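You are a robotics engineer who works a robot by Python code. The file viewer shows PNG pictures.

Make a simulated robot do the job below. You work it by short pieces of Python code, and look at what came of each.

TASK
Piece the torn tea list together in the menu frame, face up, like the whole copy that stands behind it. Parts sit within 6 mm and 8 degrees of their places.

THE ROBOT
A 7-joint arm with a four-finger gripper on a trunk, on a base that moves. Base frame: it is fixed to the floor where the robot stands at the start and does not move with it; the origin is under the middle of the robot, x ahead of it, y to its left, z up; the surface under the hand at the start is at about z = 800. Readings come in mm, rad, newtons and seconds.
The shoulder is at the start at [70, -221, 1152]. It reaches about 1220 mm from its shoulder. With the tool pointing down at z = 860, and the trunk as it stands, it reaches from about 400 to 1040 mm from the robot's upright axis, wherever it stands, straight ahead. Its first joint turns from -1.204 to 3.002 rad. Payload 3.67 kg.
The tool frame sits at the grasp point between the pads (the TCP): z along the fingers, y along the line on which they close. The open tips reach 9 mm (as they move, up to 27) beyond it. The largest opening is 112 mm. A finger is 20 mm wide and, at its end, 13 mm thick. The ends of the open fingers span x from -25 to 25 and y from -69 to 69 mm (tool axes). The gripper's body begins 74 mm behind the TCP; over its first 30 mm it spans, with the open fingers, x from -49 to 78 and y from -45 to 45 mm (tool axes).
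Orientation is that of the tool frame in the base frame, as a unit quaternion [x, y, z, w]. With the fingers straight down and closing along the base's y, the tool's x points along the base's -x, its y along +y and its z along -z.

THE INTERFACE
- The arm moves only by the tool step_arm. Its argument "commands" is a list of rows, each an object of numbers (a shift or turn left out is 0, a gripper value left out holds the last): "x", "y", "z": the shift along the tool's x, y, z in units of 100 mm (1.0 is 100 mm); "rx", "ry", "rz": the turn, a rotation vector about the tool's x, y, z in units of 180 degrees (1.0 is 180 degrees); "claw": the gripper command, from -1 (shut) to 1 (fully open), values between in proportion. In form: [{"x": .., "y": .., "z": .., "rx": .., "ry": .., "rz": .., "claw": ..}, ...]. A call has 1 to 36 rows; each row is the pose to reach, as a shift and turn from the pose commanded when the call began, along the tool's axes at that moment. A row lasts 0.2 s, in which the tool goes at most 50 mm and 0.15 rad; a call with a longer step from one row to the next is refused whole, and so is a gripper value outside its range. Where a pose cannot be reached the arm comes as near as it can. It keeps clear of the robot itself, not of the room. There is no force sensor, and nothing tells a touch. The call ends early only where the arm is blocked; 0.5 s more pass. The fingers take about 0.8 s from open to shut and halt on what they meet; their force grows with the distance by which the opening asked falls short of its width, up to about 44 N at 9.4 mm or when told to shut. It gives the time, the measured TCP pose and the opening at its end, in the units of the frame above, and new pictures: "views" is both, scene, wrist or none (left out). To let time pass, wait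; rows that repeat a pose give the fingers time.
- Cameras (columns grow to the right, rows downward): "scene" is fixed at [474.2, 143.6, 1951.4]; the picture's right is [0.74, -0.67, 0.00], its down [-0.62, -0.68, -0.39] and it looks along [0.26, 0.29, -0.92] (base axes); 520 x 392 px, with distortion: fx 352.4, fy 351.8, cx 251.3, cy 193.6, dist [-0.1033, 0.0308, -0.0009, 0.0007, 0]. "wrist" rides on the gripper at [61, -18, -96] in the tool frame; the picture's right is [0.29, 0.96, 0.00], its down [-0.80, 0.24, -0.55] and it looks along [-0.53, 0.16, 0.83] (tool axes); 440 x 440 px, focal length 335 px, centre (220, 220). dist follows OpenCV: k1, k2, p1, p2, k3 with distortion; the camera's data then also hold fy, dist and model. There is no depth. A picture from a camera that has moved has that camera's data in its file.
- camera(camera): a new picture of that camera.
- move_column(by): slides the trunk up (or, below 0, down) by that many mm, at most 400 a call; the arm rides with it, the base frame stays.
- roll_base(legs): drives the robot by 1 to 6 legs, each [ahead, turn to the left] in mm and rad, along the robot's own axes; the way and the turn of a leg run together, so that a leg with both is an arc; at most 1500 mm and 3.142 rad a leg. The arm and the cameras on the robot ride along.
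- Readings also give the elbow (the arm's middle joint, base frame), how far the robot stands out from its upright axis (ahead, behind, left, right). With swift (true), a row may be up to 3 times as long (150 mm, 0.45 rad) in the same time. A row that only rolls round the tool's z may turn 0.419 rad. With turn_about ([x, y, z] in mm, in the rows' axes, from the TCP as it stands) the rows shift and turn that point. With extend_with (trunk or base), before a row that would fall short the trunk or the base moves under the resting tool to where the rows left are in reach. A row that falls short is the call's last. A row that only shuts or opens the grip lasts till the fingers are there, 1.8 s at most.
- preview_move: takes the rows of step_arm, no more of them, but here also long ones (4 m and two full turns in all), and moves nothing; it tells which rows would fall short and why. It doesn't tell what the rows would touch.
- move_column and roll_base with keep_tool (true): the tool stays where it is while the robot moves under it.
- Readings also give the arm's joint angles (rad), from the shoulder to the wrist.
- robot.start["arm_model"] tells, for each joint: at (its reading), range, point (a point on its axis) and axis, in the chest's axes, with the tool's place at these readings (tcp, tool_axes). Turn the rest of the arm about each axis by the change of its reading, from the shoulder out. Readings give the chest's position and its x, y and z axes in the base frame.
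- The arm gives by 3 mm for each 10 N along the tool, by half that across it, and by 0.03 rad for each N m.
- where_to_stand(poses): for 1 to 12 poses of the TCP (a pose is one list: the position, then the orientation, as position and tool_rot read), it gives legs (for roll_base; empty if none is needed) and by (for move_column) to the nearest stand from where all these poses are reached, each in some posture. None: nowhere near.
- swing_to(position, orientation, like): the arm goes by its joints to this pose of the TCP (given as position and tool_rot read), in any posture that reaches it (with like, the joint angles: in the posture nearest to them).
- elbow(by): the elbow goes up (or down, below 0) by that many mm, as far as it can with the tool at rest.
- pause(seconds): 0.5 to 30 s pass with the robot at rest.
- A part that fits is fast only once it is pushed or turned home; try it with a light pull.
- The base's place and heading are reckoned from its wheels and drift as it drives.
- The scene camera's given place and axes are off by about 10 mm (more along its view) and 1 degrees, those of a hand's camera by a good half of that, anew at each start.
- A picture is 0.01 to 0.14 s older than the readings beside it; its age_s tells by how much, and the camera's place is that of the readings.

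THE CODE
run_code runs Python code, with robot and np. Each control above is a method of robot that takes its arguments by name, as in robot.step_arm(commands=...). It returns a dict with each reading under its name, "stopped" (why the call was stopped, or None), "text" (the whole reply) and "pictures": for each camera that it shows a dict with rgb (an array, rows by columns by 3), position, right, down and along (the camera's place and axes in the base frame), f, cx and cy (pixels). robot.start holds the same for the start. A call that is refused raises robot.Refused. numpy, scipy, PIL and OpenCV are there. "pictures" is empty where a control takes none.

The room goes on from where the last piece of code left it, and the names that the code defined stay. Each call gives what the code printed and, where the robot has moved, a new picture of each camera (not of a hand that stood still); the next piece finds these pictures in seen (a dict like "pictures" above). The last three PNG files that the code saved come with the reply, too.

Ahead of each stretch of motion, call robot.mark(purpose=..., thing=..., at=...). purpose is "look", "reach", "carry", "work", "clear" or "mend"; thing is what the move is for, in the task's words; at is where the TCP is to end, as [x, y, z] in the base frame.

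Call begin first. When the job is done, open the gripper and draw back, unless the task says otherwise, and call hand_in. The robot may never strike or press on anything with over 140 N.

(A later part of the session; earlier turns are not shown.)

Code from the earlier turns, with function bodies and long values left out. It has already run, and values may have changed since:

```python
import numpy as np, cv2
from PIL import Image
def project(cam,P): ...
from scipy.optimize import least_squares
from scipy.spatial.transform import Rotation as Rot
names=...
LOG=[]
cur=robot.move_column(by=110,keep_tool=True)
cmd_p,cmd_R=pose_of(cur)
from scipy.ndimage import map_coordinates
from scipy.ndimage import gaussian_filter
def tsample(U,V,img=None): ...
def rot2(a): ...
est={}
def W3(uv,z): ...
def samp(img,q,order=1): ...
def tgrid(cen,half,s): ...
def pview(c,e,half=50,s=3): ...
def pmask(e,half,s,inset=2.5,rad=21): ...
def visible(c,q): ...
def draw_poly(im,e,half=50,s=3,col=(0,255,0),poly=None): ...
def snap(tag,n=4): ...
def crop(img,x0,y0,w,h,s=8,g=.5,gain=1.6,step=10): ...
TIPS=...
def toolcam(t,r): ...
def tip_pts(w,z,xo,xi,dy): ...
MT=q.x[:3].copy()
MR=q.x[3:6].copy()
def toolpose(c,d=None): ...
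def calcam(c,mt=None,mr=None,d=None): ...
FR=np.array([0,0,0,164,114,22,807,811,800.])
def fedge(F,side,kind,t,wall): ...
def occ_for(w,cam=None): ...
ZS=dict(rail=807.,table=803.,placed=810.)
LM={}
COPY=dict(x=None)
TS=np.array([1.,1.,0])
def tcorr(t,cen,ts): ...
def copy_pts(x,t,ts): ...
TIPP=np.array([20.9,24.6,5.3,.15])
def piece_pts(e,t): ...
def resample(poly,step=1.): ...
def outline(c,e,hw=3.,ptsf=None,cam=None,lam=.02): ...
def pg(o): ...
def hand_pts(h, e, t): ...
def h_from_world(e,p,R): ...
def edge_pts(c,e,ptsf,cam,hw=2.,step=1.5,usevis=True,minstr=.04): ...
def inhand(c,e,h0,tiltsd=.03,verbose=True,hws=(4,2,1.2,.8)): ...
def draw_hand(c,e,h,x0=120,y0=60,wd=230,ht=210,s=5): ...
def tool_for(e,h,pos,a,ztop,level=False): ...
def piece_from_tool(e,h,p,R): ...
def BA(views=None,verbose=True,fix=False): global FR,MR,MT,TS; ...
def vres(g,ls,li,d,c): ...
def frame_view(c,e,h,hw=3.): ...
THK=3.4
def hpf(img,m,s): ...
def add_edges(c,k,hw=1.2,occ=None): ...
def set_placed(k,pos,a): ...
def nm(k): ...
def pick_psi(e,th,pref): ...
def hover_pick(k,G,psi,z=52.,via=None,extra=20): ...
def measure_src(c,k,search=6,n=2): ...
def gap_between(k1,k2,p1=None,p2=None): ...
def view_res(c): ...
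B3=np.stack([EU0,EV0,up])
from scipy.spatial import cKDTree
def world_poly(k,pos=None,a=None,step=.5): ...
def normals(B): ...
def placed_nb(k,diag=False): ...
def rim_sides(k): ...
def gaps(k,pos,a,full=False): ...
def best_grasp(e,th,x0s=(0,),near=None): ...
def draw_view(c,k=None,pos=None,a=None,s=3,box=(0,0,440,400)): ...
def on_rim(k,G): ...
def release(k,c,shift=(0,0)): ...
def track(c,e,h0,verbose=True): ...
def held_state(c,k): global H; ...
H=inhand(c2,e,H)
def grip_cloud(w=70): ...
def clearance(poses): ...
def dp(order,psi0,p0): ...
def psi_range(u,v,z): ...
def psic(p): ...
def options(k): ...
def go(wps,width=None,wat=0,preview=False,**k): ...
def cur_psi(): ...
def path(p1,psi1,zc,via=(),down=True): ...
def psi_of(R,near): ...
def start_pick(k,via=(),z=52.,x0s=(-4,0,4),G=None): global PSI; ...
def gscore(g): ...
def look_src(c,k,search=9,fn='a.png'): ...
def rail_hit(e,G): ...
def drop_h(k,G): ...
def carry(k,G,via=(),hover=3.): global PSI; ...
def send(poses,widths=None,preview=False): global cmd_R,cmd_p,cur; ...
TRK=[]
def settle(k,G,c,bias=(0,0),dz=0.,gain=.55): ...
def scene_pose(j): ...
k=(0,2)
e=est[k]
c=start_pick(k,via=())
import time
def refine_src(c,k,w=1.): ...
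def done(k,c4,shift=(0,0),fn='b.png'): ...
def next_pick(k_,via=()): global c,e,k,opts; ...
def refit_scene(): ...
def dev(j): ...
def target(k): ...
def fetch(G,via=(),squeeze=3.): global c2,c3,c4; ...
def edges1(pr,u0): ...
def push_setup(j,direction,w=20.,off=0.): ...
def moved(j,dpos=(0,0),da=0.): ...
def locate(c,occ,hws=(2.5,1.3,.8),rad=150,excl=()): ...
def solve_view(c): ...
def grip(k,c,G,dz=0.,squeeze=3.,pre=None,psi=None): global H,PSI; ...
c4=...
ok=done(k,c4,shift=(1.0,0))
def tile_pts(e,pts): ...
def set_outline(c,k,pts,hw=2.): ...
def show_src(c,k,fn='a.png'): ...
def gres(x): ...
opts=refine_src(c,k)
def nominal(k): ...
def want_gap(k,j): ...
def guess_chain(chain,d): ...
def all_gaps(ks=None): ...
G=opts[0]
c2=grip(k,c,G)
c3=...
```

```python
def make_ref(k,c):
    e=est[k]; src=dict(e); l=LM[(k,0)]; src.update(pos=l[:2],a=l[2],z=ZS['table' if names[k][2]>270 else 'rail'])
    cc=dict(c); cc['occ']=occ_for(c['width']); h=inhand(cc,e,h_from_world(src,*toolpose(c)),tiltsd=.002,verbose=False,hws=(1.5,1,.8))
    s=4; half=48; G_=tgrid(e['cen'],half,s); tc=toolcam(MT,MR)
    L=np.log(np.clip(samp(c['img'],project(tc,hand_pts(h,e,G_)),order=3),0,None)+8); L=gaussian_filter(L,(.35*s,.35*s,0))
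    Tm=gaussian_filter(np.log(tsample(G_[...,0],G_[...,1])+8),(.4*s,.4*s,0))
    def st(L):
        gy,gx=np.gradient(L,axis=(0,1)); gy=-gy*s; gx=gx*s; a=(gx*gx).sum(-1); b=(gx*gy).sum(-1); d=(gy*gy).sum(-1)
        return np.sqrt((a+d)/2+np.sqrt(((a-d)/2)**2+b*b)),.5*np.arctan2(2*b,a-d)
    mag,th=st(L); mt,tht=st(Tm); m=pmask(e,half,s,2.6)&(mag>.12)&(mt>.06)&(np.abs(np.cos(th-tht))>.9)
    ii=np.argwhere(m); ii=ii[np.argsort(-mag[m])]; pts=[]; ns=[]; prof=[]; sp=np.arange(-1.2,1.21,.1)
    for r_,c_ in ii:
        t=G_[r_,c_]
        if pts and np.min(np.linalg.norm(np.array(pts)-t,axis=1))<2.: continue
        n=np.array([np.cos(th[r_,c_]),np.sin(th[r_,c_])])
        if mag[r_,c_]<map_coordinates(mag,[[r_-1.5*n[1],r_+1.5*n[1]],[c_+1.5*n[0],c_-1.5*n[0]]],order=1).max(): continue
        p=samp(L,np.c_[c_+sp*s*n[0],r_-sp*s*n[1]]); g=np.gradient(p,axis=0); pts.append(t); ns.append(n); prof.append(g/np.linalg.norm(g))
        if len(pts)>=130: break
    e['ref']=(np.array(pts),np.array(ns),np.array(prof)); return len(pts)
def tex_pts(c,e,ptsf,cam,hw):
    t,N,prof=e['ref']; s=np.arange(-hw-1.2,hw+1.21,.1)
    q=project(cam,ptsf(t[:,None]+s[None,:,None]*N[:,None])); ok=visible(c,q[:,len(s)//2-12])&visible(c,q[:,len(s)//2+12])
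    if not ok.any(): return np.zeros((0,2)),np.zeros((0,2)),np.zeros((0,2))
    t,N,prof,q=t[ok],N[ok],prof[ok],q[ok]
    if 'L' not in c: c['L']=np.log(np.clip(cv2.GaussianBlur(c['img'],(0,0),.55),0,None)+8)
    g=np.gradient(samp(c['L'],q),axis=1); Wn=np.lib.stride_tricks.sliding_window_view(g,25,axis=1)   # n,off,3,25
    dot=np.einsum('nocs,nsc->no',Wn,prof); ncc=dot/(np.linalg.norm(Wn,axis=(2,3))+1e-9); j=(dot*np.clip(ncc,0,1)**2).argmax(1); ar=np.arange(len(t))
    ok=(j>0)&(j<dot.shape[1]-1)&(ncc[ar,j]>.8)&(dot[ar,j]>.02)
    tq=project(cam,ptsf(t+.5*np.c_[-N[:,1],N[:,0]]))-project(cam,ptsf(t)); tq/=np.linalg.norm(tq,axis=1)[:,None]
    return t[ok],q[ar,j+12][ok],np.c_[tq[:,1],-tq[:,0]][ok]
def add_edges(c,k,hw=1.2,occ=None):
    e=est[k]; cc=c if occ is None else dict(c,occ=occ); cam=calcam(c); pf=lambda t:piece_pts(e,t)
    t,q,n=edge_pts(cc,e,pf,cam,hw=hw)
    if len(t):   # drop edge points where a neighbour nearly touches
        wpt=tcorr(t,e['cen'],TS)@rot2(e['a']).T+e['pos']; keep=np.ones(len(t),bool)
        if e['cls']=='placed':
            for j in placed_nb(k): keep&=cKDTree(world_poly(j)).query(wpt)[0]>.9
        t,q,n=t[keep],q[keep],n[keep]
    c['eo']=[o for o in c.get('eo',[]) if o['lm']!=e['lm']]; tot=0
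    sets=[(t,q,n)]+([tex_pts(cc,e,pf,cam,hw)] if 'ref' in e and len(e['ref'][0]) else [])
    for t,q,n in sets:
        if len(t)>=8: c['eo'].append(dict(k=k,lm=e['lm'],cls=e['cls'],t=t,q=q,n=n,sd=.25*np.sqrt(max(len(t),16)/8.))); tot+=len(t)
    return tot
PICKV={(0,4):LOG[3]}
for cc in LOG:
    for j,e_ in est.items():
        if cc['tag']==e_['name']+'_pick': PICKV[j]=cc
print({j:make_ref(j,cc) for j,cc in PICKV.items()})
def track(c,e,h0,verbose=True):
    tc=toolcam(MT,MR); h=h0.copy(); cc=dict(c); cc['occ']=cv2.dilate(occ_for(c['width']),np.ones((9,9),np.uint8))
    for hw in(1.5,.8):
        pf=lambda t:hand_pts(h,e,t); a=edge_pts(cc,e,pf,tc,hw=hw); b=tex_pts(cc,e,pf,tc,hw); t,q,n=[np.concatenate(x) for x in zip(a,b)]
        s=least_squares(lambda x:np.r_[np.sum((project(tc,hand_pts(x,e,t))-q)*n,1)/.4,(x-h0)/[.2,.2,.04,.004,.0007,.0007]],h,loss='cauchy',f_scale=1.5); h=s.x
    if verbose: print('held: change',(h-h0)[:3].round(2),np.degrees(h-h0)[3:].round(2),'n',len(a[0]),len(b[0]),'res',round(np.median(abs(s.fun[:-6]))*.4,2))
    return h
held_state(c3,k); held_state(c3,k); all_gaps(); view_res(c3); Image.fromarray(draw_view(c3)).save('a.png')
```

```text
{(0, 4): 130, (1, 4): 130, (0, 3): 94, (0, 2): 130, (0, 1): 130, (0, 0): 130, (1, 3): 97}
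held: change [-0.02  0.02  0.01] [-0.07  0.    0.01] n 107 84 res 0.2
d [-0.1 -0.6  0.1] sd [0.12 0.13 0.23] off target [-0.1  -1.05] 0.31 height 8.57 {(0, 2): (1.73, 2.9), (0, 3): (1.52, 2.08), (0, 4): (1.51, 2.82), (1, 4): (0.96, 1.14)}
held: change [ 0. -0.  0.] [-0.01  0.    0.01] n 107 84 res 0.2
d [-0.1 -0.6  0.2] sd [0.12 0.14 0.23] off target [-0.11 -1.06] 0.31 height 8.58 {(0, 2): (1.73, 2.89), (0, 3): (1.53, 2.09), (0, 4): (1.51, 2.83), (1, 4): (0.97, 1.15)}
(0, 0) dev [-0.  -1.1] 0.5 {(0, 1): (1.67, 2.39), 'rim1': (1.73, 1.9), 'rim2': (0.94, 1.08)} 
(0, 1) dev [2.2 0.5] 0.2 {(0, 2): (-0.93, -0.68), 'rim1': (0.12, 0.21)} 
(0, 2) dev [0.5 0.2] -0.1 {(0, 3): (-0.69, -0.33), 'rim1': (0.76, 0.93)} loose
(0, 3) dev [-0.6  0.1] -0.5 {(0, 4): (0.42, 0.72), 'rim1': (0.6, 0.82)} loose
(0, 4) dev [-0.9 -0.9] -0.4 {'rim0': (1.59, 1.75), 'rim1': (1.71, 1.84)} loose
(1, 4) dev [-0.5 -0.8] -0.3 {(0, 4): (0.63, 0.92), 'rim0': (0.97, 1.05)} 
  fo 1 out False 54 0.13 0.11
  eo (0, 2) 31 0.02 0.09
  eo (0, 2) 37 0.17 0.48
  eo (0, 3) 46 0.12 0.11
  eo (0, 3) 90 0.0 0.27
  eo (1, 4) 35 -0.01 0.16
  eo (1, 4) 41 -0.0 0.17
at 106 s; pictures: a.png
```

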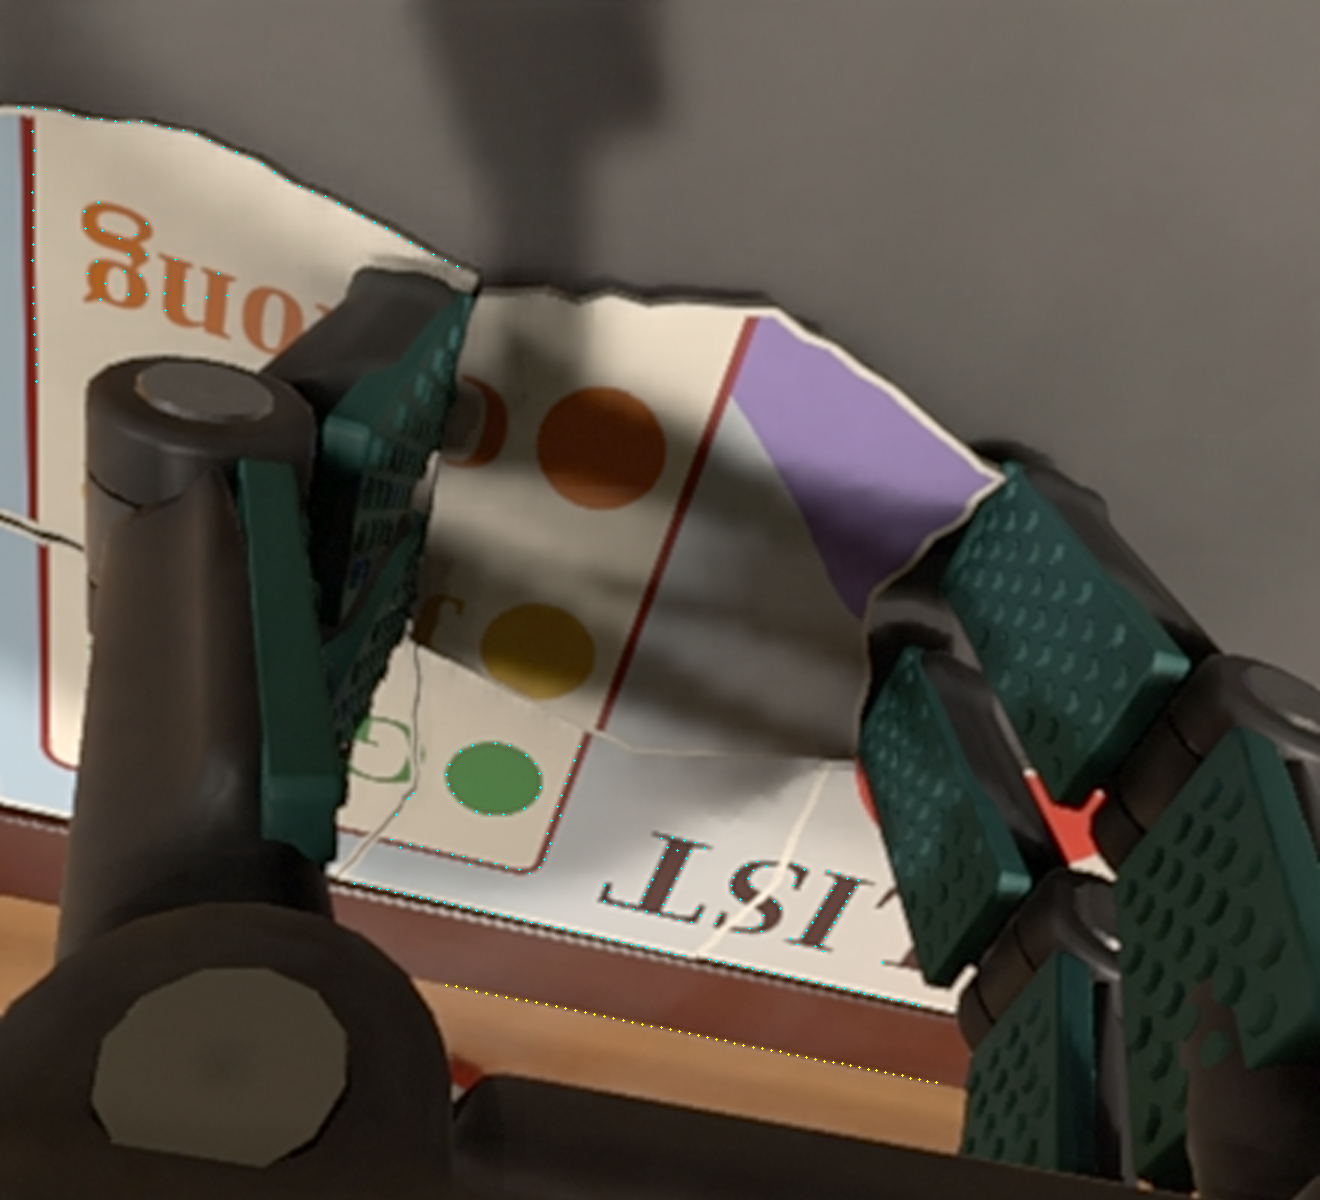

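```python
def restore(j,n):
    e_=est[j]; e_['lm']=(j,n); e_['pos']=LM[(j,n)][:2].copy(); e_['a']=LM[(j,n)][2]; e_['loose']=False
restore((0,4),1)
def want_gap(k,j): return .85 if isinstance(j,str) else .72
def settle(k,G,c,bias=(0,0),dz=0.,gain=.85):
    e=est[k]; pos,a=target(k)
    Pf,Rf=tool_for(e,H,pos+bias,a,ZS['placed']+drop_h(k,G)+dz); tp,tR=toolpose(c); err=tp-c['cmd_p']; pc=Pf-gain*err
    ey=Rot.from_matrix(tR@c['cmd_R'].T).as_rotvec()[2]; dy=Rot.from_matrix(Rf@cmd_R.T).as_rotvec()[2]-gain*ey; Rc=Rot.from_euler('z',dy).as_matrix()@cmd_R
    st=B3@(pc-cmd_p); print('step',st.round(2),round(np.degrees(dy),2)); send([(pc,Rc)])
    c2=snap(e['name']+'_low',6); held_state(c2,k); tp2,tR2=toolpose(c2)
    TRK.append((B3@err,st,B3@(tp2-cmd_p),ey,Rot.from_matrix(tR2@cmd_R.T).as_rotvec()[2])); print('track err',TRK[-1][0].round(2),'->',TRK[-1][2].round(2),np.round(TRK[-1][3:],4))
    return c2
held_state(c3,k); c4=settle(k,G,c3,bias=.25*(B3@cmd_R[:,0])[:2])
```

```text
held: change [-0.  0.  0.] [-0.    0.    0.01] n 107 84 res 0.21
d [-0.1 -0.6  0.2] sd [0.12 0.14 0.24] off target [-0.32 -1.28] 0.34 height 8.59 {(0, 2): (1.74, 2.9), (0, 3): (1.53, 2.09), (0, 4): (1.54, 2.92), (1, 4): (0.97, 1.15)}
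step [ 0.22  0.88 -4.21] -0.33
t 106.3 n 1 uvz [ 66.   33.2 839.6] err [ 1.4 -1.   0.9] rot [0.004  0.0005 0.0055] w 69.7 j7 1.157 elbow z 1282.4 stopped None
held: change [-0.01  0.01  0.03] [ 0.01 -0.    0.01] n 112 84 res 0.2
d [-0.5  0.8  1.1] sd [0.1  0.1  0.17] off target [ 0.42 -0.64] 0.23 height 4.87 {(0, 2): (1.6, 3.02), (0, 3): (0.73, 1.36), (0, 4): (0.64, 2.41), (1, 4): (0.23, 0.41)}
track err [ 0.04 -1.21  1.43] -> [ 0.53 -1.35  1.95] [0.0011 0.0052]
at 106 s; pictures: scene, wrist
```

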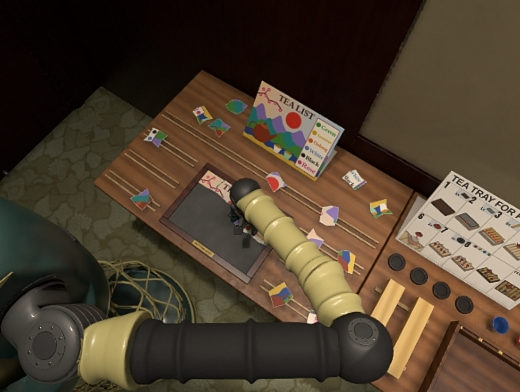

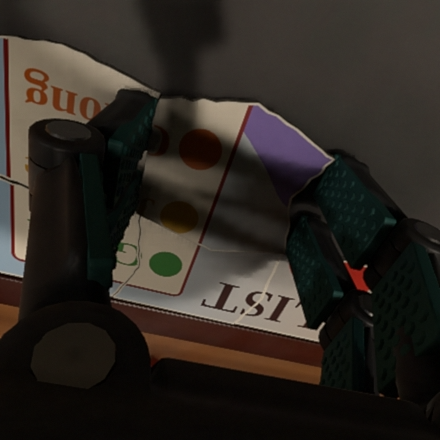

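```python
def done(k,c4,shift=(0,0),fn='b.png'):
    e=est[k]; c5=release(k,c4,shift=shift); BA(verbose=0); g=gaps(k,e['pos'],e['a']); pn,an=nominal(k)
    for j,e_ in est.items():
        if e_.get('loose') and sum(len(o['t']) for o in c5['eo'] if o['k']==j)>70: e_['loose']=False
    print('placed',k,'vs nominal',(e['pos']-pn).round(2),round(np.degrees(e['a']-an),2),g,'frame',FR[:5].round(2),'TS',TS.round(4))
    Image.fromarray(draw_view(c5)).resize((990,900)).save(fn); h2=c5['h']
    z=piece_from_tool(e,h2,*toolpose(c5))[2]-ZS['placed']
    ok=bool(np.abs(h2[4:]).max()<np.radians(1.3) and z<1.1 and min(v[0] for v in g.values())>-.6); print('flat',ok,'z',round(z,2)); return ok
def next_pick(k_,via=()):
    global k,e,c,opts
    refit_scene(); k=k_; e=est[k]; c=start_pick(k,via); PICKV[k]=c; measure_src(c,k,search=9,n=3); e['fine']=True; opts=refine_src(c,k); show_src(c,k)
    for g in opts[:3]: pg(g)
def fetch(G,via=(),squeeze=3.):
    global c2,c3,c4
    make_ref(k,PICKV[k]); c2=grip(k,c,G,squeeze=squeeze)
    if not c2['ok']: Image.fromarray(draw_hand(c2,e,H)).save('a.png'); return False
    c3=carry(k,G,via); ex=(B3@cmd_R[:,0])[:2]
    c4=settle(k,G,c3,bias=.25*ex); Image.fromarray(draw_view(c4)).resize((990,900)).save('a.png'); return True
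if done(k,c4): next_pick((1,2))
```

```text
t 106.9 n 1 uvz [ 65.8  32.8 839.1] err [ 1.3 -1.4  0.4] rot [0.002  0.0002 0.0015] w 80.1 j7 1.166 elbow z 1280.9 stopped None
in hand [ 0.55  0.01 24.42] yaw -89.08 tilt [-0.38  0.12] n 151 res 0.02 y span -35.11 34.8 tip 20.6
in-hand shift [-0.33 -0.27  3.35] 0.02 | off target [-0.48  0.32] 0.02 height -0.51
placed (1, 3) vs nominal [-0.31  0.54] -0.66 {(0, 2): (1.04, 2.63), (0, 3): (0.17, 0.58), (0, 4): (0.16, 2.05), (1, 4): (0.87, 1.21)} frame [  0.57   4.68  -0.   160.2  112.81] TS [0.9922 0.9927 0.    ]
flat True z -0.61
t 109.6 n 11 uvz [ 57.7 216.  865.4] err [ 0.4 -1.2  2.4] rot [ 0.0048  0.0036 -0.0002] w 75.3 j7 -0.19 elbow z 1296.0 stopped None
(1, 2) [ 58.6 216.3] 147.4 ncc 0.948 vis 1.0 scale -0.007
refined: d [-0.   0.2  0.6] scale left -0.005 {'rail': 810.9, 'table': 804.2, 'placed': 814.6} extent [-35.39  -3.58] [38.07 54.91] BA s 7.4
  template gap to (0, 2) [-0.43 -0.3  -0.2 ]
  template gap to (1, 3) [-0.24  0.03  0.26]
th 96.5 x0 2 W 51.8 depth 1.58 [ 3.3 28.5] [0.  1.5 0.  0.1] [-21.   9. -24.  19.]
th 95.0 x0 4 W 51.8 depth 1.87 [ 5.3 28.1] [0.  0.8 0.  1.1] [-24.   6. -23.  18.]
th 94.5 x0 6 W 51.5 depth 1.71 [ 7.3 28. ] [0.  0.4 0.  1.4] [-24.  17. -25.  16.]
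at 110 s; pictures: scene, wrist, b.png, a.png
```

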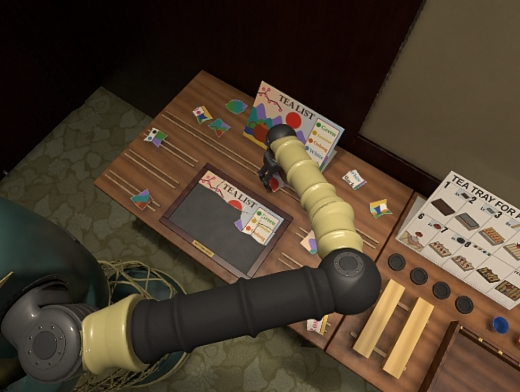

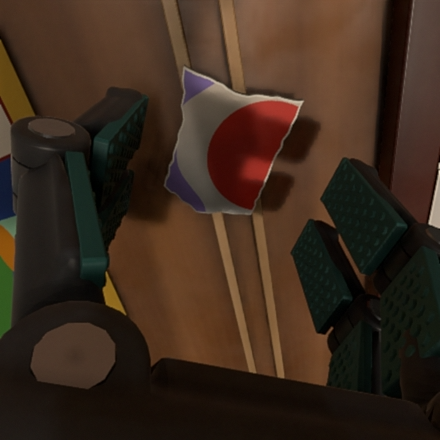

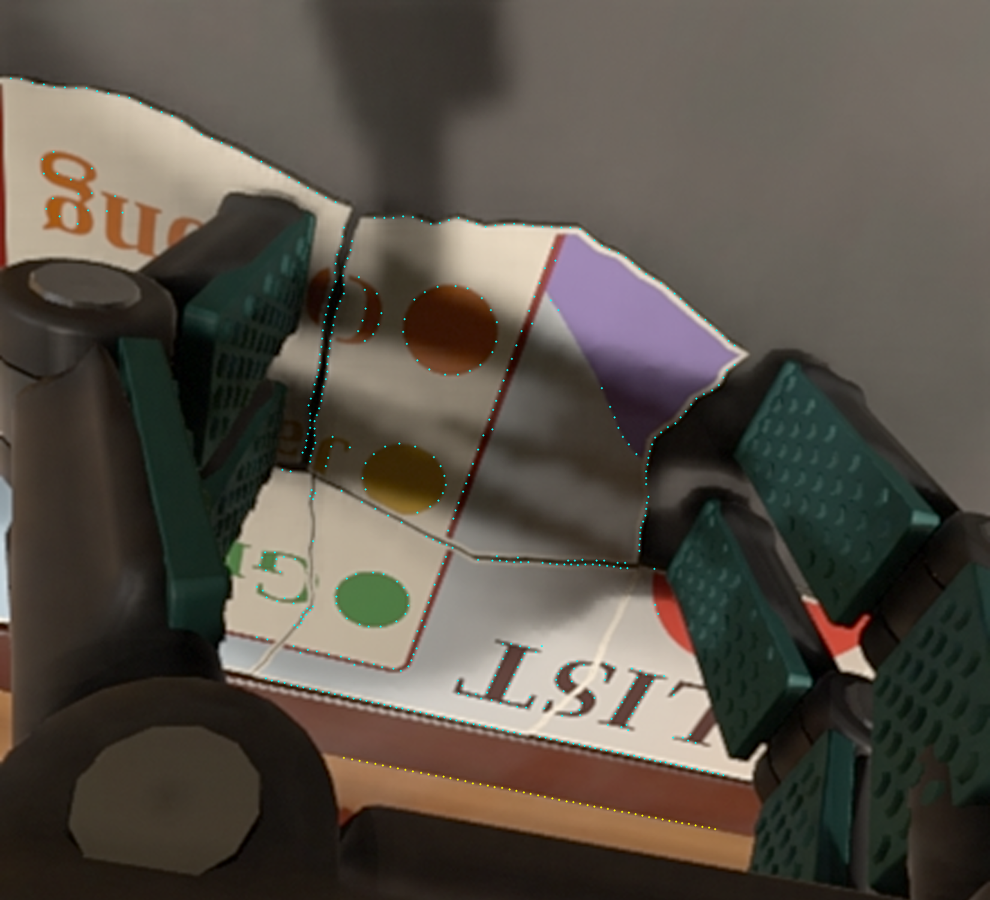

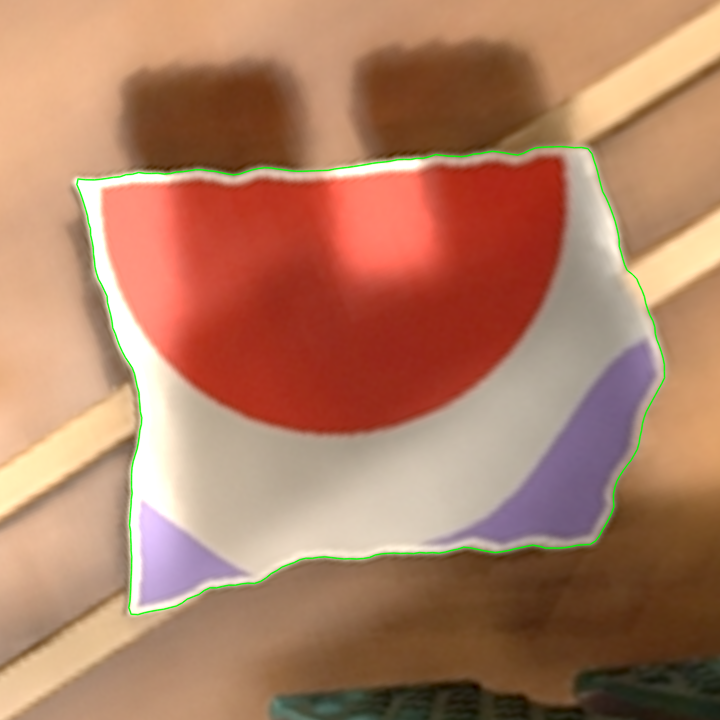

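```python
G=opts[0]; fetch(G); all_gaps([(0,1),(0,2),(0,3),(1,3)])
```

```text
t 111.1 n 6 uvz [ 54.2 218.  835. ] err [-1.1 -0.4  2.7] rot [-0.0028  0.0003  0.0013] w 50.7 j7 -0.211 elbow z 1280.7 stopped None
in hand [ 3.5   0.68 24.63] yaw -173.83 tilt [0.21 0.08] n 126 res 0.03 y span -25.51 26.34 tip 25.78
grip ok True overlap 1.15 touch True
t 115.9 n 22 uvz [  2.7  31.3 846.1] err [-0.5 -0.5 -0.2] rot [ 0.0028  0.0005 -0.0004] w 50.7 j7 2.768 elbow z 1275.5 stopped None
held: change [0.01 0.05 0.04] [-0.05 -0.01  0.01] n 120 49 res 0.18
d [-1.2 -0.5  0. ] sd [0.07 0.07 0.12] off target [-0.25 -1.66] 0.28 height 6.82 {(0, 1): (3.08, 3.74), (0, 2): (1.66, 2.25), (0, 3): (3.98, 4.32), (1, 3): (-0.61, 1.58)}
step [-0.04  1.43 -2.84] -0.25
t 116.4 n 1 uvz [  2.6  32.3 842.8] err [-0.5 -0.9 -0.6] rot [0.0028 0.0005 0.0039] w 50.7 j7 2.765 elbow z 1273.8 stopped None
held: change [-0.02  0.   -0.  ] [-0.01 -0.01 -0.01] n 113 49 res 0.17
d [-0.6 -0.1 -0.2] sd [0.07 0.06 0.12] off target [-0.66 -0.02] 0.41 height 3.26 {(0, 1): (1.66, 2.8), (0, 2): (0.04, 0.62), (0, 3): (2.81, 3.58), (1, 3): (0.64, 1.37)}
track err [-0.23 -1.77 -0.14] -> [-0.61 -1.56 -0.87] [0.004  0.0105]
(0, 1) dev [2.1 0.5] 0.2 {(0, 2): (-1.03, -0.87), 'rim1': (0.12, 0.22)} 
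(0, 2) dev [0.2 0.5] -0.2 {(0, 3): (-0.57, -0.2), 'rim1': (0.42, 0.61)} 
(0, 3) dev [-0.8  0.3] -0.6 {(0, 4): (0.27, 0.54), 'rim1': (0.29, 0.55)} 
(1, 3) dev [-0.3  0.5] -0.7 {(0, 3): (0.16, 0.58), (1, 4): (0.86, 1.21)}
at 116 s; pictures: scene, wrist, a.png
```

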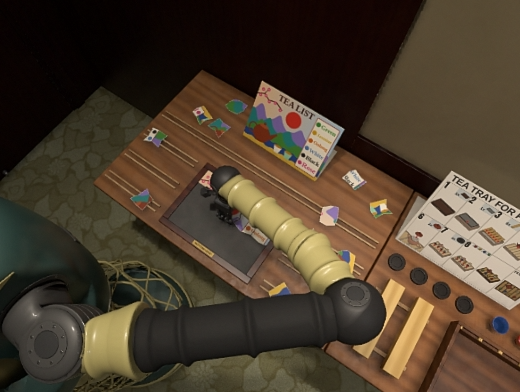

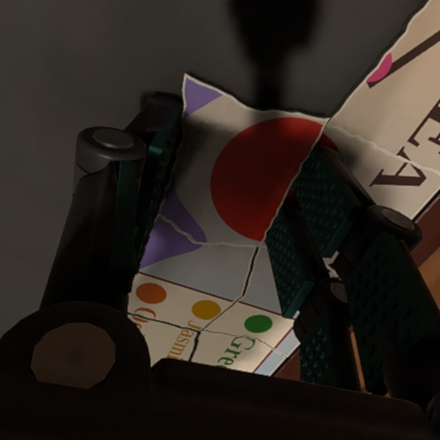

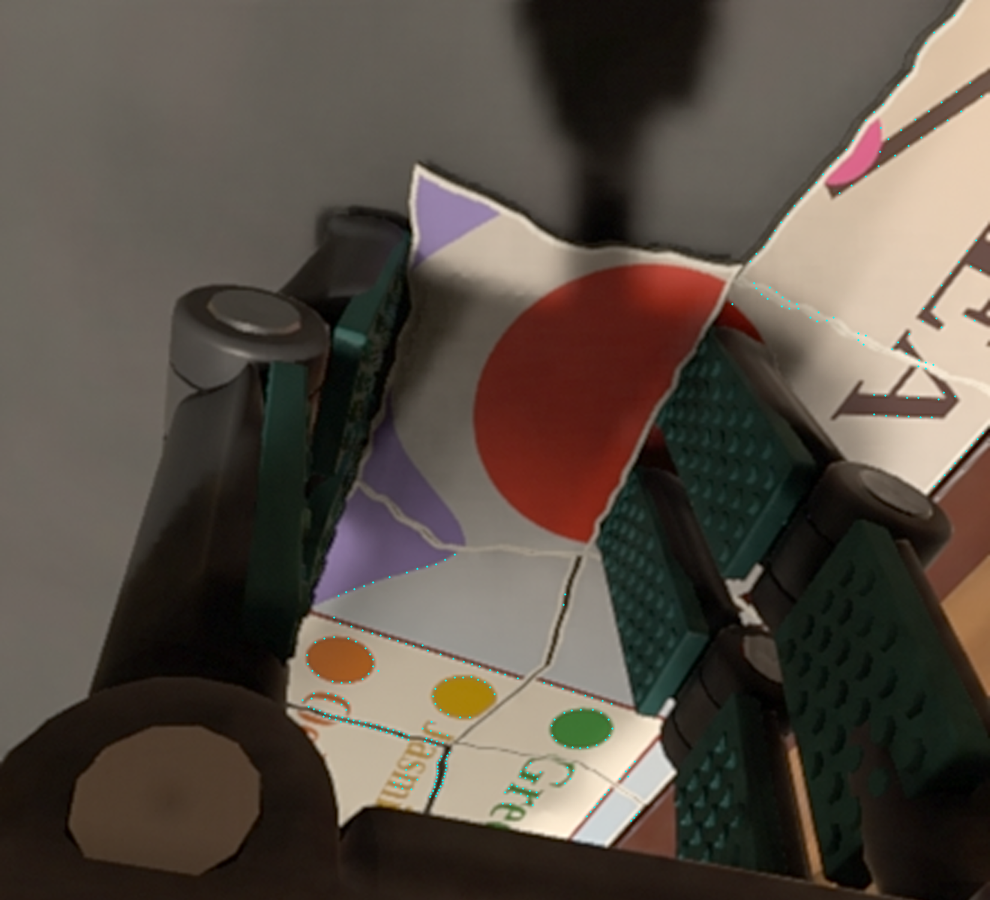

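```python
ok=done(k,c4,shift=(.35,0))
Image.fromarray(crop(LOG[-1]['img'],130,60,220,220,6,g=.7,gain=1.3)).save('c.png')
if ok: next_pick((1,1))
```

```text
t 117.3 n 3 uvz [  2.6  33.3 843.6] err [-0.9  0.   0.2] rot [ 0.0028  0.0005 -0.0033] w 60.4 j7 2.772 elbow z 1276.7 stopped None
in hand [ 4.7   0.48 28.01] yaw -174.06 tilt [-0.45  1.41] n 137 res 0.25 y span -25.74 26.06 tip 24.52
in-hand shift [ 1.21 -0.26  3.34] -0.18 | off target [-0.99  0.48] 0.02 height 0.16
placed (1, 2) vs nominal [-2.14  0.05] -0.31 {(0, 1): (1.31, 2.45), (0, 2): (-0.68, -0.35), (0, 3): (2.52, 3.44), (1, 3): (1.33, 2.11)} frame [  0.53   4.8   -0.   160.23 112.83] TS [0.9911 0.992  0.0007]
flat False z 0.49
at 117 s; pictures: scene, wrist, b.png, c.png
```

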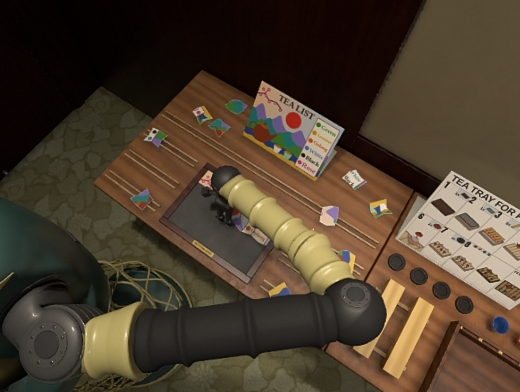

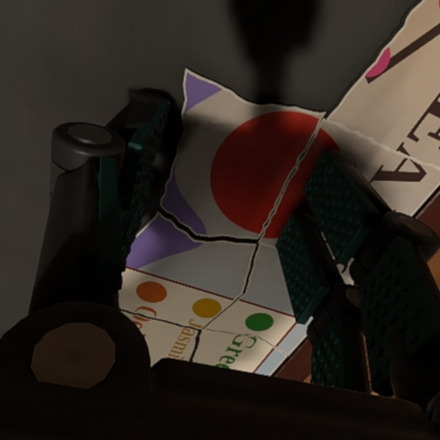

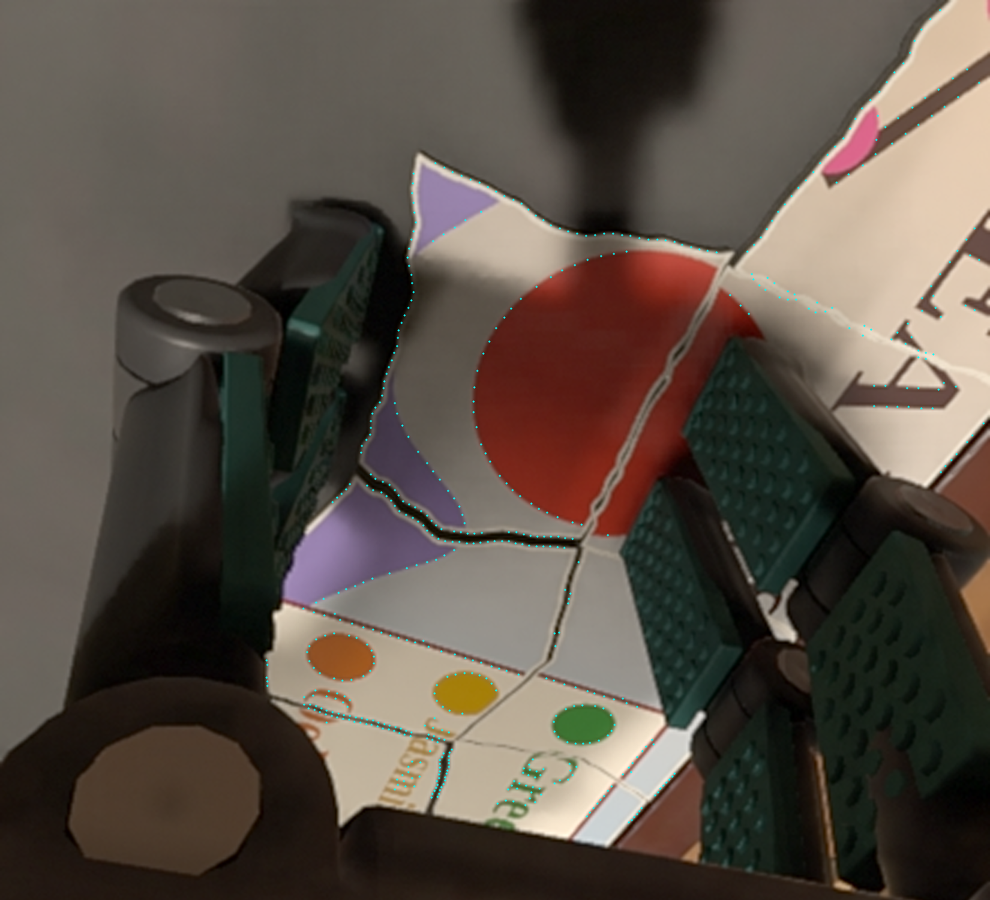

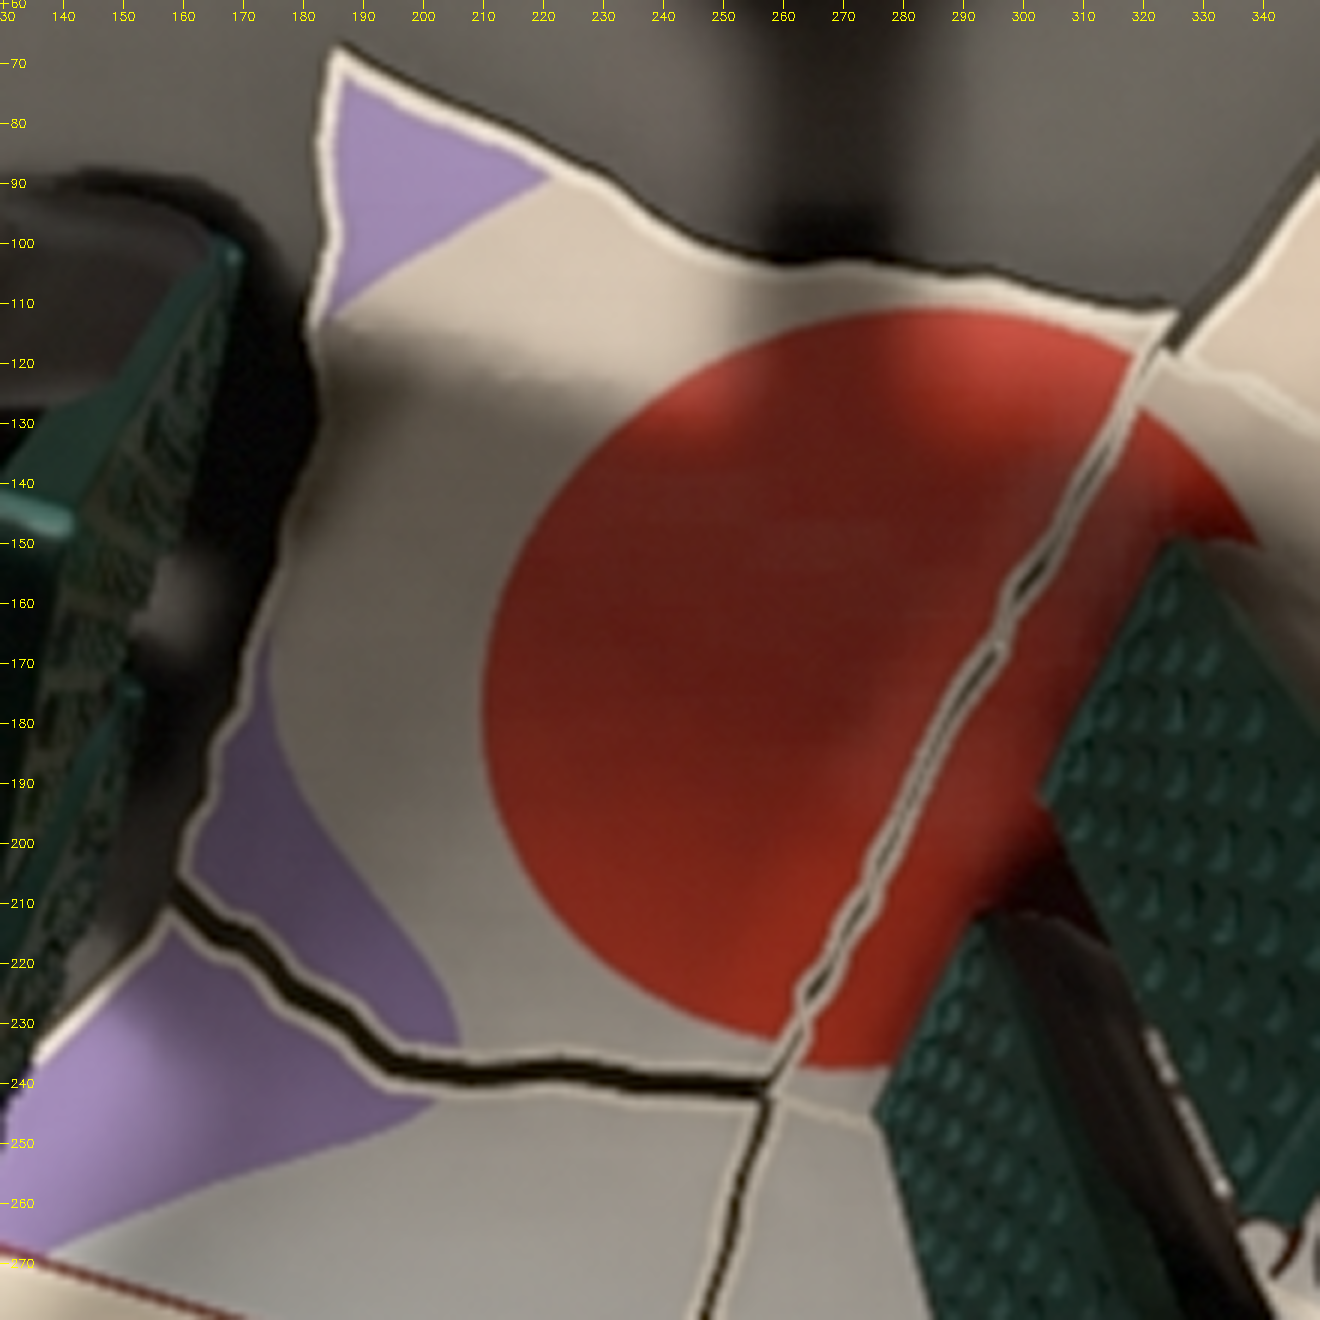

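```python
def fit6(c,k,h0,excl_touch=True,hws=(1.2,.8,.6),verbose=True):
    e=est[k]; tc=toolcam(MT,MR); h=h0.copy(); cc=dict(c); cc['occ']=occ_for(c['width'])
    for hw in hws:
        pf=lambda t:hand_pts(h,e,t); a=edge_pts(cc,e,pf,tc,hw=hw); b=tex_pts(cc,e,pf,tc,hw)
        if excl_touch and e['cls']=='placed':
            wpt=tcorr(a[0],e['cen'],TS)@rot2(e['a']).T+e['pos']; keep=np.ones(len(wpt),bool)
            for j in placed_nb(k): keep&=cKDTree(world_poly(j)).query(wpt)[0]>.9
            a=[x[keep] for x in a]
        t,q,n=[np.concatenate(x) for x in zip(a,b)]
        s=least_squares(lambda x:np.r_[np.sum((project(tc,hand_pts(x,e,t))-q)*n,1)/.3,x[4:]/.05],h,loss='cauchy',f_scale=1.5); h=s.x
    p,R=toolpose(c); Bw=p+hand_pts(h,e,resample(e['poly'],2.))@R.T; zz=Bw[:,2]-ZS['placed']
    if verbose: print(k,'h',h[:3].round(2),np.degrees(h[3:]).round(2),'n',len(a[0]),len(b[0]),'res',round(np.median(abs(s.fun))*.3,2),'z over level: mean %.2f min %.2f max %.2f'%(zz.mean(),zz.min(),zz.max()))
    return h,zz
c5=LOG[-1]; h6,_=fit6(c5,k,c5['h']); view_res(c5)
for cc in LOG[-4:-1]: 
    e['cls']='x'; fit6(cc,k,H); e['cls']='placed'
for j in [(1,3),(0,2),(0,1)]: fit6(c5,j,h_from_world(est[j],*toolpose(c5)))
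all_gaps()
```

```text
(1, 2) h [ 4.1   0.35 29.96] [-173.88   -0.05   -0.41] n 100 50 res 0.02 z over level: mean -1.47 min -1.65 max -1.25
  eo (0, 1) 41 -0.02 0.54
  eo (0, 1) 38 -0.05 0.24
  eo (0, 2) 21 0.32 0.33
  eo (0, 2) 17 0.26 0.34
  eo (0, 3) 14 0.23 0.08
  eo (0, 3) 38 -0.05 0.27
  eo (0, 4) 21 0.02 0.17
  eo (0, 4) 41 -0.15 0.22
  eo (1, 3) 68 -0.04 0.31
  eo (1, 3) 87 0.02 0.27
  eo (1, 4) 36 -0.16 0.19
  eo (1, 4) 15 0.05 0.16
  eo (1, 2) 100 -0.38 0.29
  eo (1, 2) 50 -0.12 0.35
(1, 2) h [ 3.59  0.61 24.41] [-173.91    0.06    0.01] n 80 51 res 0.02 z over level: mean -4.21 min -4.33 max -4.08
(1, 2) h [ 3.56  0.67 24.57] [-173.92   -0.05    0.01] n 71 49 res 0.03 z over level: mean 7.04 min 7.02 max 7.06
(1, 2) h [ 3.54  0.68 24.64] [-173.97   -0.38   -0.01] n 60 49 res 0.09 z over level: mean 3.36 min 3.16 max 3.54
(1, 3) h [-61.62  -6.06  28.95] [-174.08   -0.16   -0.21] n 80 88 res 0.11 z over level: mean -0.53 min -0.65 max -0.41
(0, 2) h [-2.6  54.36 26.71] [-174.23    0.21    0.7 ] n 19 25 res 0.2 z over level: mean 1.79 min 1.15 max 2.38
(0, 1) h [58.92 61.81 26.65] [-175.09    1.1     1.3 ] n 39 38 res 0.19 z over level: mean 1.88 min 0.67 max 3.01
(0, 0) dev [-0.3 -1. ] 0.6 {(0, 1): (1.68, 2.36), 'rim1': (1.67, 1.88), 'rim2': (1.0, 1.16)} 
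(0, 1) dev [1.9 0.8] 0.4 {(0, 2): (-1.25, -0.87), 'rim1': (-0.02, 0.06)} 
(0, 2) dev [0. 0.] -0.1 {(0, 3): (-0.37, -0.16), 'rim1': (0.99, 1.17)} 
(0, 3) dev [-0.8  0. ] -0.3 {(0, 4): (0.34, 0.62), 'rim1': (0.8, 0.93)} 
(0, 4) dev [-1.2 -0.7] -0.5 {'rim0': (2.12, 2.31), 'rim1': (1.56, 1.7)} 
(1, 2) dev [-2.1  0.1] -0.3 {(0, 2): (-0.68, -0.35), (1, 3): (1.33, 2.11)} 
(1, 3) dev [-0.1  0.1] -0.4 {(0, 3): (0.2, 0.72), (1, 4): (1.04, 1.37)} 
(1, 4) dev [ 0.3 -1. ] -0.2 {(0, 4): (0.78, 1.35), 'rim0': (0.51, 0.59)}
at 117 s; pictures: none, as the robot has not moved
```

```python
for e_ in est.values(): e_.setdefault('ls',0.); e_.setdefault('ssd',.005)
est[(1,2)]['ssd']=.012
def rescale(k,ds):
    e=est[k]; f=lambda t:e['cen']+(1+ds)*(t-e['cen']); e['poly']=f(e['poly']); e['ls']+=ds
    if 'ref' in e: e['ref']=(f(e['ref'][0]),)+e['ref'][1:]
    for c_ in LOG:
        for o in c_.get('eo',[]):
            if o['k']==k: o['t']=f(o['t'])
def vres(g,ls,li,d,c,sc=None):
    cam=calcam(c,g[:3],g[3:6],d); F=g[6:15]; zs=dict(rail=g[15],table=g[16],placed=g[17]); ts=g[18:21]
    r=[(d[:3]-c.get('d0',0))/c.get('sp',.7),d[3:]/.002]
    for o in c.get('po',[]):
        l=ls[li[o['lm']]]; cen=est[o['k']]['cen']
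        P=W3(tcorr(o['t'],cen,ts)@rot2(l[2]).T+l[:2],zs[o['cls']]); r.append((project(cam,P)-o['q']).ravel()/(np.hypot(.2,.15/o['res'])*o.get('w',1)))
    for o in c.get('eo',[]):
        l=ls[li[o['lm']]]; cen=est[o['k']]['cen']; s=1+(0 if sc is None else sc.get(o['k'],0))
        P=W3(s*tcorr(o['t'],cen,ts)@rot2(l[2]).T+l[:2],zs[o['cls']]); r.append(np.sum((project(cam,P)-o['q'])*o['n'],1)/o['sd'])
    for o in c.get('fo',[]):
        r.append(np.sum((project(cam,fedge(F,o['side'],o['kind'],o['t'],o['wall']))-o['q'])*o['n'],1)/(.3*np.sqrt(max(len(o['t']),8)/2.)*(1 if o['wall'] else 1.5)))
    for o in c.get('co',[]): r.append((project(cam,copy_pts(g[21:27],o['t'],ts))-o['q']).ravel()/.25)
    return np.concatenate(r)
def BA(views=None,verbose=True,fix=False,iters=5):
    global MT,MR,FR,TS
    views=[c for c in (LOG if views is None else views) if c.get('po') or c.get('fo') or c.get('co') or c.get('eo')]
    lms=sorted({o['lm'] for c in views for o in c.get('po',[])+c.get('eo',[])}); li={l:i for i,l in enumerate(lms)}
    ks=sorted({o['k'] for c in views for o in c.get('eo',[])})
    G0=np.r_[MT,MR,FR,ZS['rail'],ZS['table'],ZS['placed'],TS,COPY['x'],TIPP]; ng=len(G0); nl=3*len(lms); ns=len(ks); v0=ng+nl+ns
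    x=np.r_[G0,np.concatenate([LM[l] for l in lms]+[np.zeros(0)]),np.zeros(ns),np.concatenate([c.get('d',np.zeros(6)) for c in views])]; n=len(x); eps=1e-5
    for it in range(iters):
        g=x[:ng]; ls=x[ng:ng+nl].reshape(-1,3); sc=dict(zip(ks,x[ng+nl:v0])); H=1e-6*np.eye(n); b=np.zeros(n)
        ii=np.arange(ng,ng+nl); H[ii,ii]+=np.tile([.1,.1,300.],len(lms))
        for i,k_ in enumerate(ks): j=ng+nl+i; w=1/est[k_]['ssd']**2; H[j,j]+=w; b[j]+=w*(x[j]+est[k_]['ls'])
        r=gres(g); J=np.stack([(gres(g+eps*v)-r)/eps for v in np.eye(ng)],1); H[:ng,:ng]+=J.T@J; b[:ng]+=J.T@r
        for i,c in enumerate(views):
            j0=v0+6*i; d=x[j0:j0+6]; r=vres(g,ls,li,d,c,sc)
            if it==0 or it==2:
                cols=[];idx=[]
                for j in list(range(21))+(list(range(21,27)) if c.get('co') else []):
                    g2=g.copy(); g2[j]+=eps; cols.append(vres(g2,ls,li,d,c,sc)); idx.append(j)
                for l in {o['lm'] for o in c.get('po',[])+c.get('eo',[])}:
                    for j in range(3):
                        l2=ls.copy(); l2[li[l],j]+=eps; cols.append(vres(g,l2,li,d,c,sc)); idx.append(ng+3*li[l]+j)
                for k_ in {o['k'] for o in c.get('eo',[])}:
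                    s2=dict(sc); s2[k_]+=eps; cols.append(vres(g,ls,li,d,c,s2)); idx.append(ng+nl+ks.index(k_))
                for j in range(6):
                    d2=d.copy(); d2[j]+=eps; cols.append(vres(g,ls,li,d2,c,sc)); idx.append(j0+j)
                c['_J']=((np.stack(cols,1)-r[:,None])/eps,idx)
            J,idx=c['_J']; w=1/(1+(r/.8)**2) if (c.get('eo') or c.get('fo')) and not c.get('po') else 1/(1+(r/2)**2); w[:6]=1
            H[np.ix_(idx,idx)]+=J.T@(J*w[:,None]); b[idx]+=J.T@(r*w); c['rms']=np.sqrt(np.mean(r[6:]**2))
        dx=-np.linalg.solve(H,b); x=x+dx
        if np.abs(dx).max()<.02: break
    MT,MR,FR,TS=x[:3],x[3:6],x[6:15],x[18:21]; ZS.update(rail=x[15],table=x[16],placed=x[17]); COPY['x']=x[21:27]; TIPP[:]=x[27:31]
    for l,i in li.items(): LM[l]=x[ng+3*i:ng+3*i+3]
    for i,k_ in enumerate(ks): rescale(k_,x[ng+nl+i])
    for k,e in est.items():
        if e['cls'] in ZS: e['z']=ZS[e['cls']]
        if e['lm'] in li: e['pos']=LM[e['lm']][:2].copy(); e['a']=LM[e['lm']][2]
    for i,c in enumerate(views): c['d']=x[v0+6*i:v0+6*i+6]
    if verbose:
        print('mount',MT.round(2),MR.round(4),'frame',FR.round(3)); print({k:round(float(v),2) for k,v in ZS.items()},'TS',TS.round(4),'tip',TIPP.round(2))
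        print('scales %',{k_:round(100*float(est[k_]['ls']),2) for k_ in ks})
# the commanded pose is a second, independent hint of where the hand was
for cc in LOG:
    if 'cmd_p' in cc and not cc['tag'].endswith('grip') and cc['tag']!='green_low' and not cc['tag'].startswith('push'): cc['d0']=.3*(cc['cmd_p']-cc['tcp'])
# re-observe with the printed marks in the pictures taken since each scrap last moved
def reobserve(cc):
    ob={o['lm'] for o in cc.get('eo',[])}
    for l in ob:
        if est[l[0]]['lm']==l: add_edges(cc,l[0],hw=.9,occ=(occ_for(cc['width']) if cc['tag']==est[l[0]]['name']+'_rel' else None))
for it in range(2):
    t0=time.time(); BA(verbose=1); print(time.time()-t0)
    for cc in LOG[6:]: reobserve(cc)
BA(); all_gaps()
```

```text
mount [ 60.08 -23.32 -98.4 ] [-0.0041  0.0095 -0.007 ] frame [  0.732   4.844  -0.001 160.363 112.964  21.6   811.071 814.927 801.333]
{'rail': 811.61, 'table': 804.44, 'placed': 814.84} TS [0.9895 0.9893 0.0016] tip [21.05 24.68  5.36  0.3 ]
scales % {(0, 0): 0.32, (0, 1): 0.2, (0, 2): 0.4, (0, 3): 0.85, (0, 4): 0.56, (1, 2): -0.77, (1, 3): -0.23, (1, 4): -0.02}
4.140037298202515
mount [ 60.1  -23.24 -98.41] [-0.004   0.009  -0.0072] frame [  0.748   4.806  -0.002 160.391 112.994  21.588 811.087 814.933 801.321]
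{'rail': 811.63, 'table': 804.43, 'placed': 814.89} TS [0.9893 0.9892 0.0016] tip [21.05 24.68  5.36  0.3 ]
scales % {(0, 0): 0.36, (0, 1): 0.15, (0, 2): 0.48, (0, 3): 0.87, (0, 4): 0.58, (1, 2): -0.91, (1, 3): -0.35, (1, 4): -0.15}
3.8656957149505615
mount [ 60.08 -23.22 -98.4 ] [-0.0039  0.0089 -0.0072] frame [  0.749   4.804  -0.002 160.393 112.995  21.583 811.083 814.928 801.313]
{'rail': 811.63, 'table': 804.42, 'placed': 814.89} TS [0.9892 0.9892 0.0015] tip [21.04 24.68  5.36  0.29]
scales % {(0, 0): 0.34, (0, 1): 0.13, (0, 2): 0.46, (0, 3): 0.88, (0, 4): 0.56, (1, 2): -0.87, (1, 3): -0.33, (1, 4): -0.15}
(0, 0) dev [-0.5 -0.6] 0.5 {(0, 1): (1.6, 2.27), 'rim1': (1.7, 1.87), 'rim2': (1.2, 1.33)} 
(0, 1) dev [1.7 1.1] 0.3 {(0, 2): (-1.09, -0.73), 'rim1': (0.13, 0.19)} 
(0, 2) dev [0.2 0.3] 0.1 {(0, 3): (-1.08, -0.62), 'rim1': (1.19, 1.33)} 
(0, 3) dev [-0.8  0.2] -0.4 {(0, 4): (0.13, 0.34), 'rim1': (0.78, 0.98)} 
(0, 4) dev [-1.1 -0.5] -0.4 {'rim0': (2.17, 2.36), 'rim1': (1.71, 1.83)} 
(1, 2) dev [-2.2 -0.1] -0.5 {(0, 2): (-0.37, -0.02), (1, 3): (1.94, 2.63)} 
(1, 3) dev [-0.   0.2] -0.4 {(0, 3): (0.19, 0.72), (1, 4): (1.16, 1.47)} 
(1, 4) dev [ 0.2 -0.9] -0.2 {(0, 4): (0.83, 1.29), 'rim0': (1.03, 1.1)}
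at 117 s; pictures: none, as the robot has not moved
```

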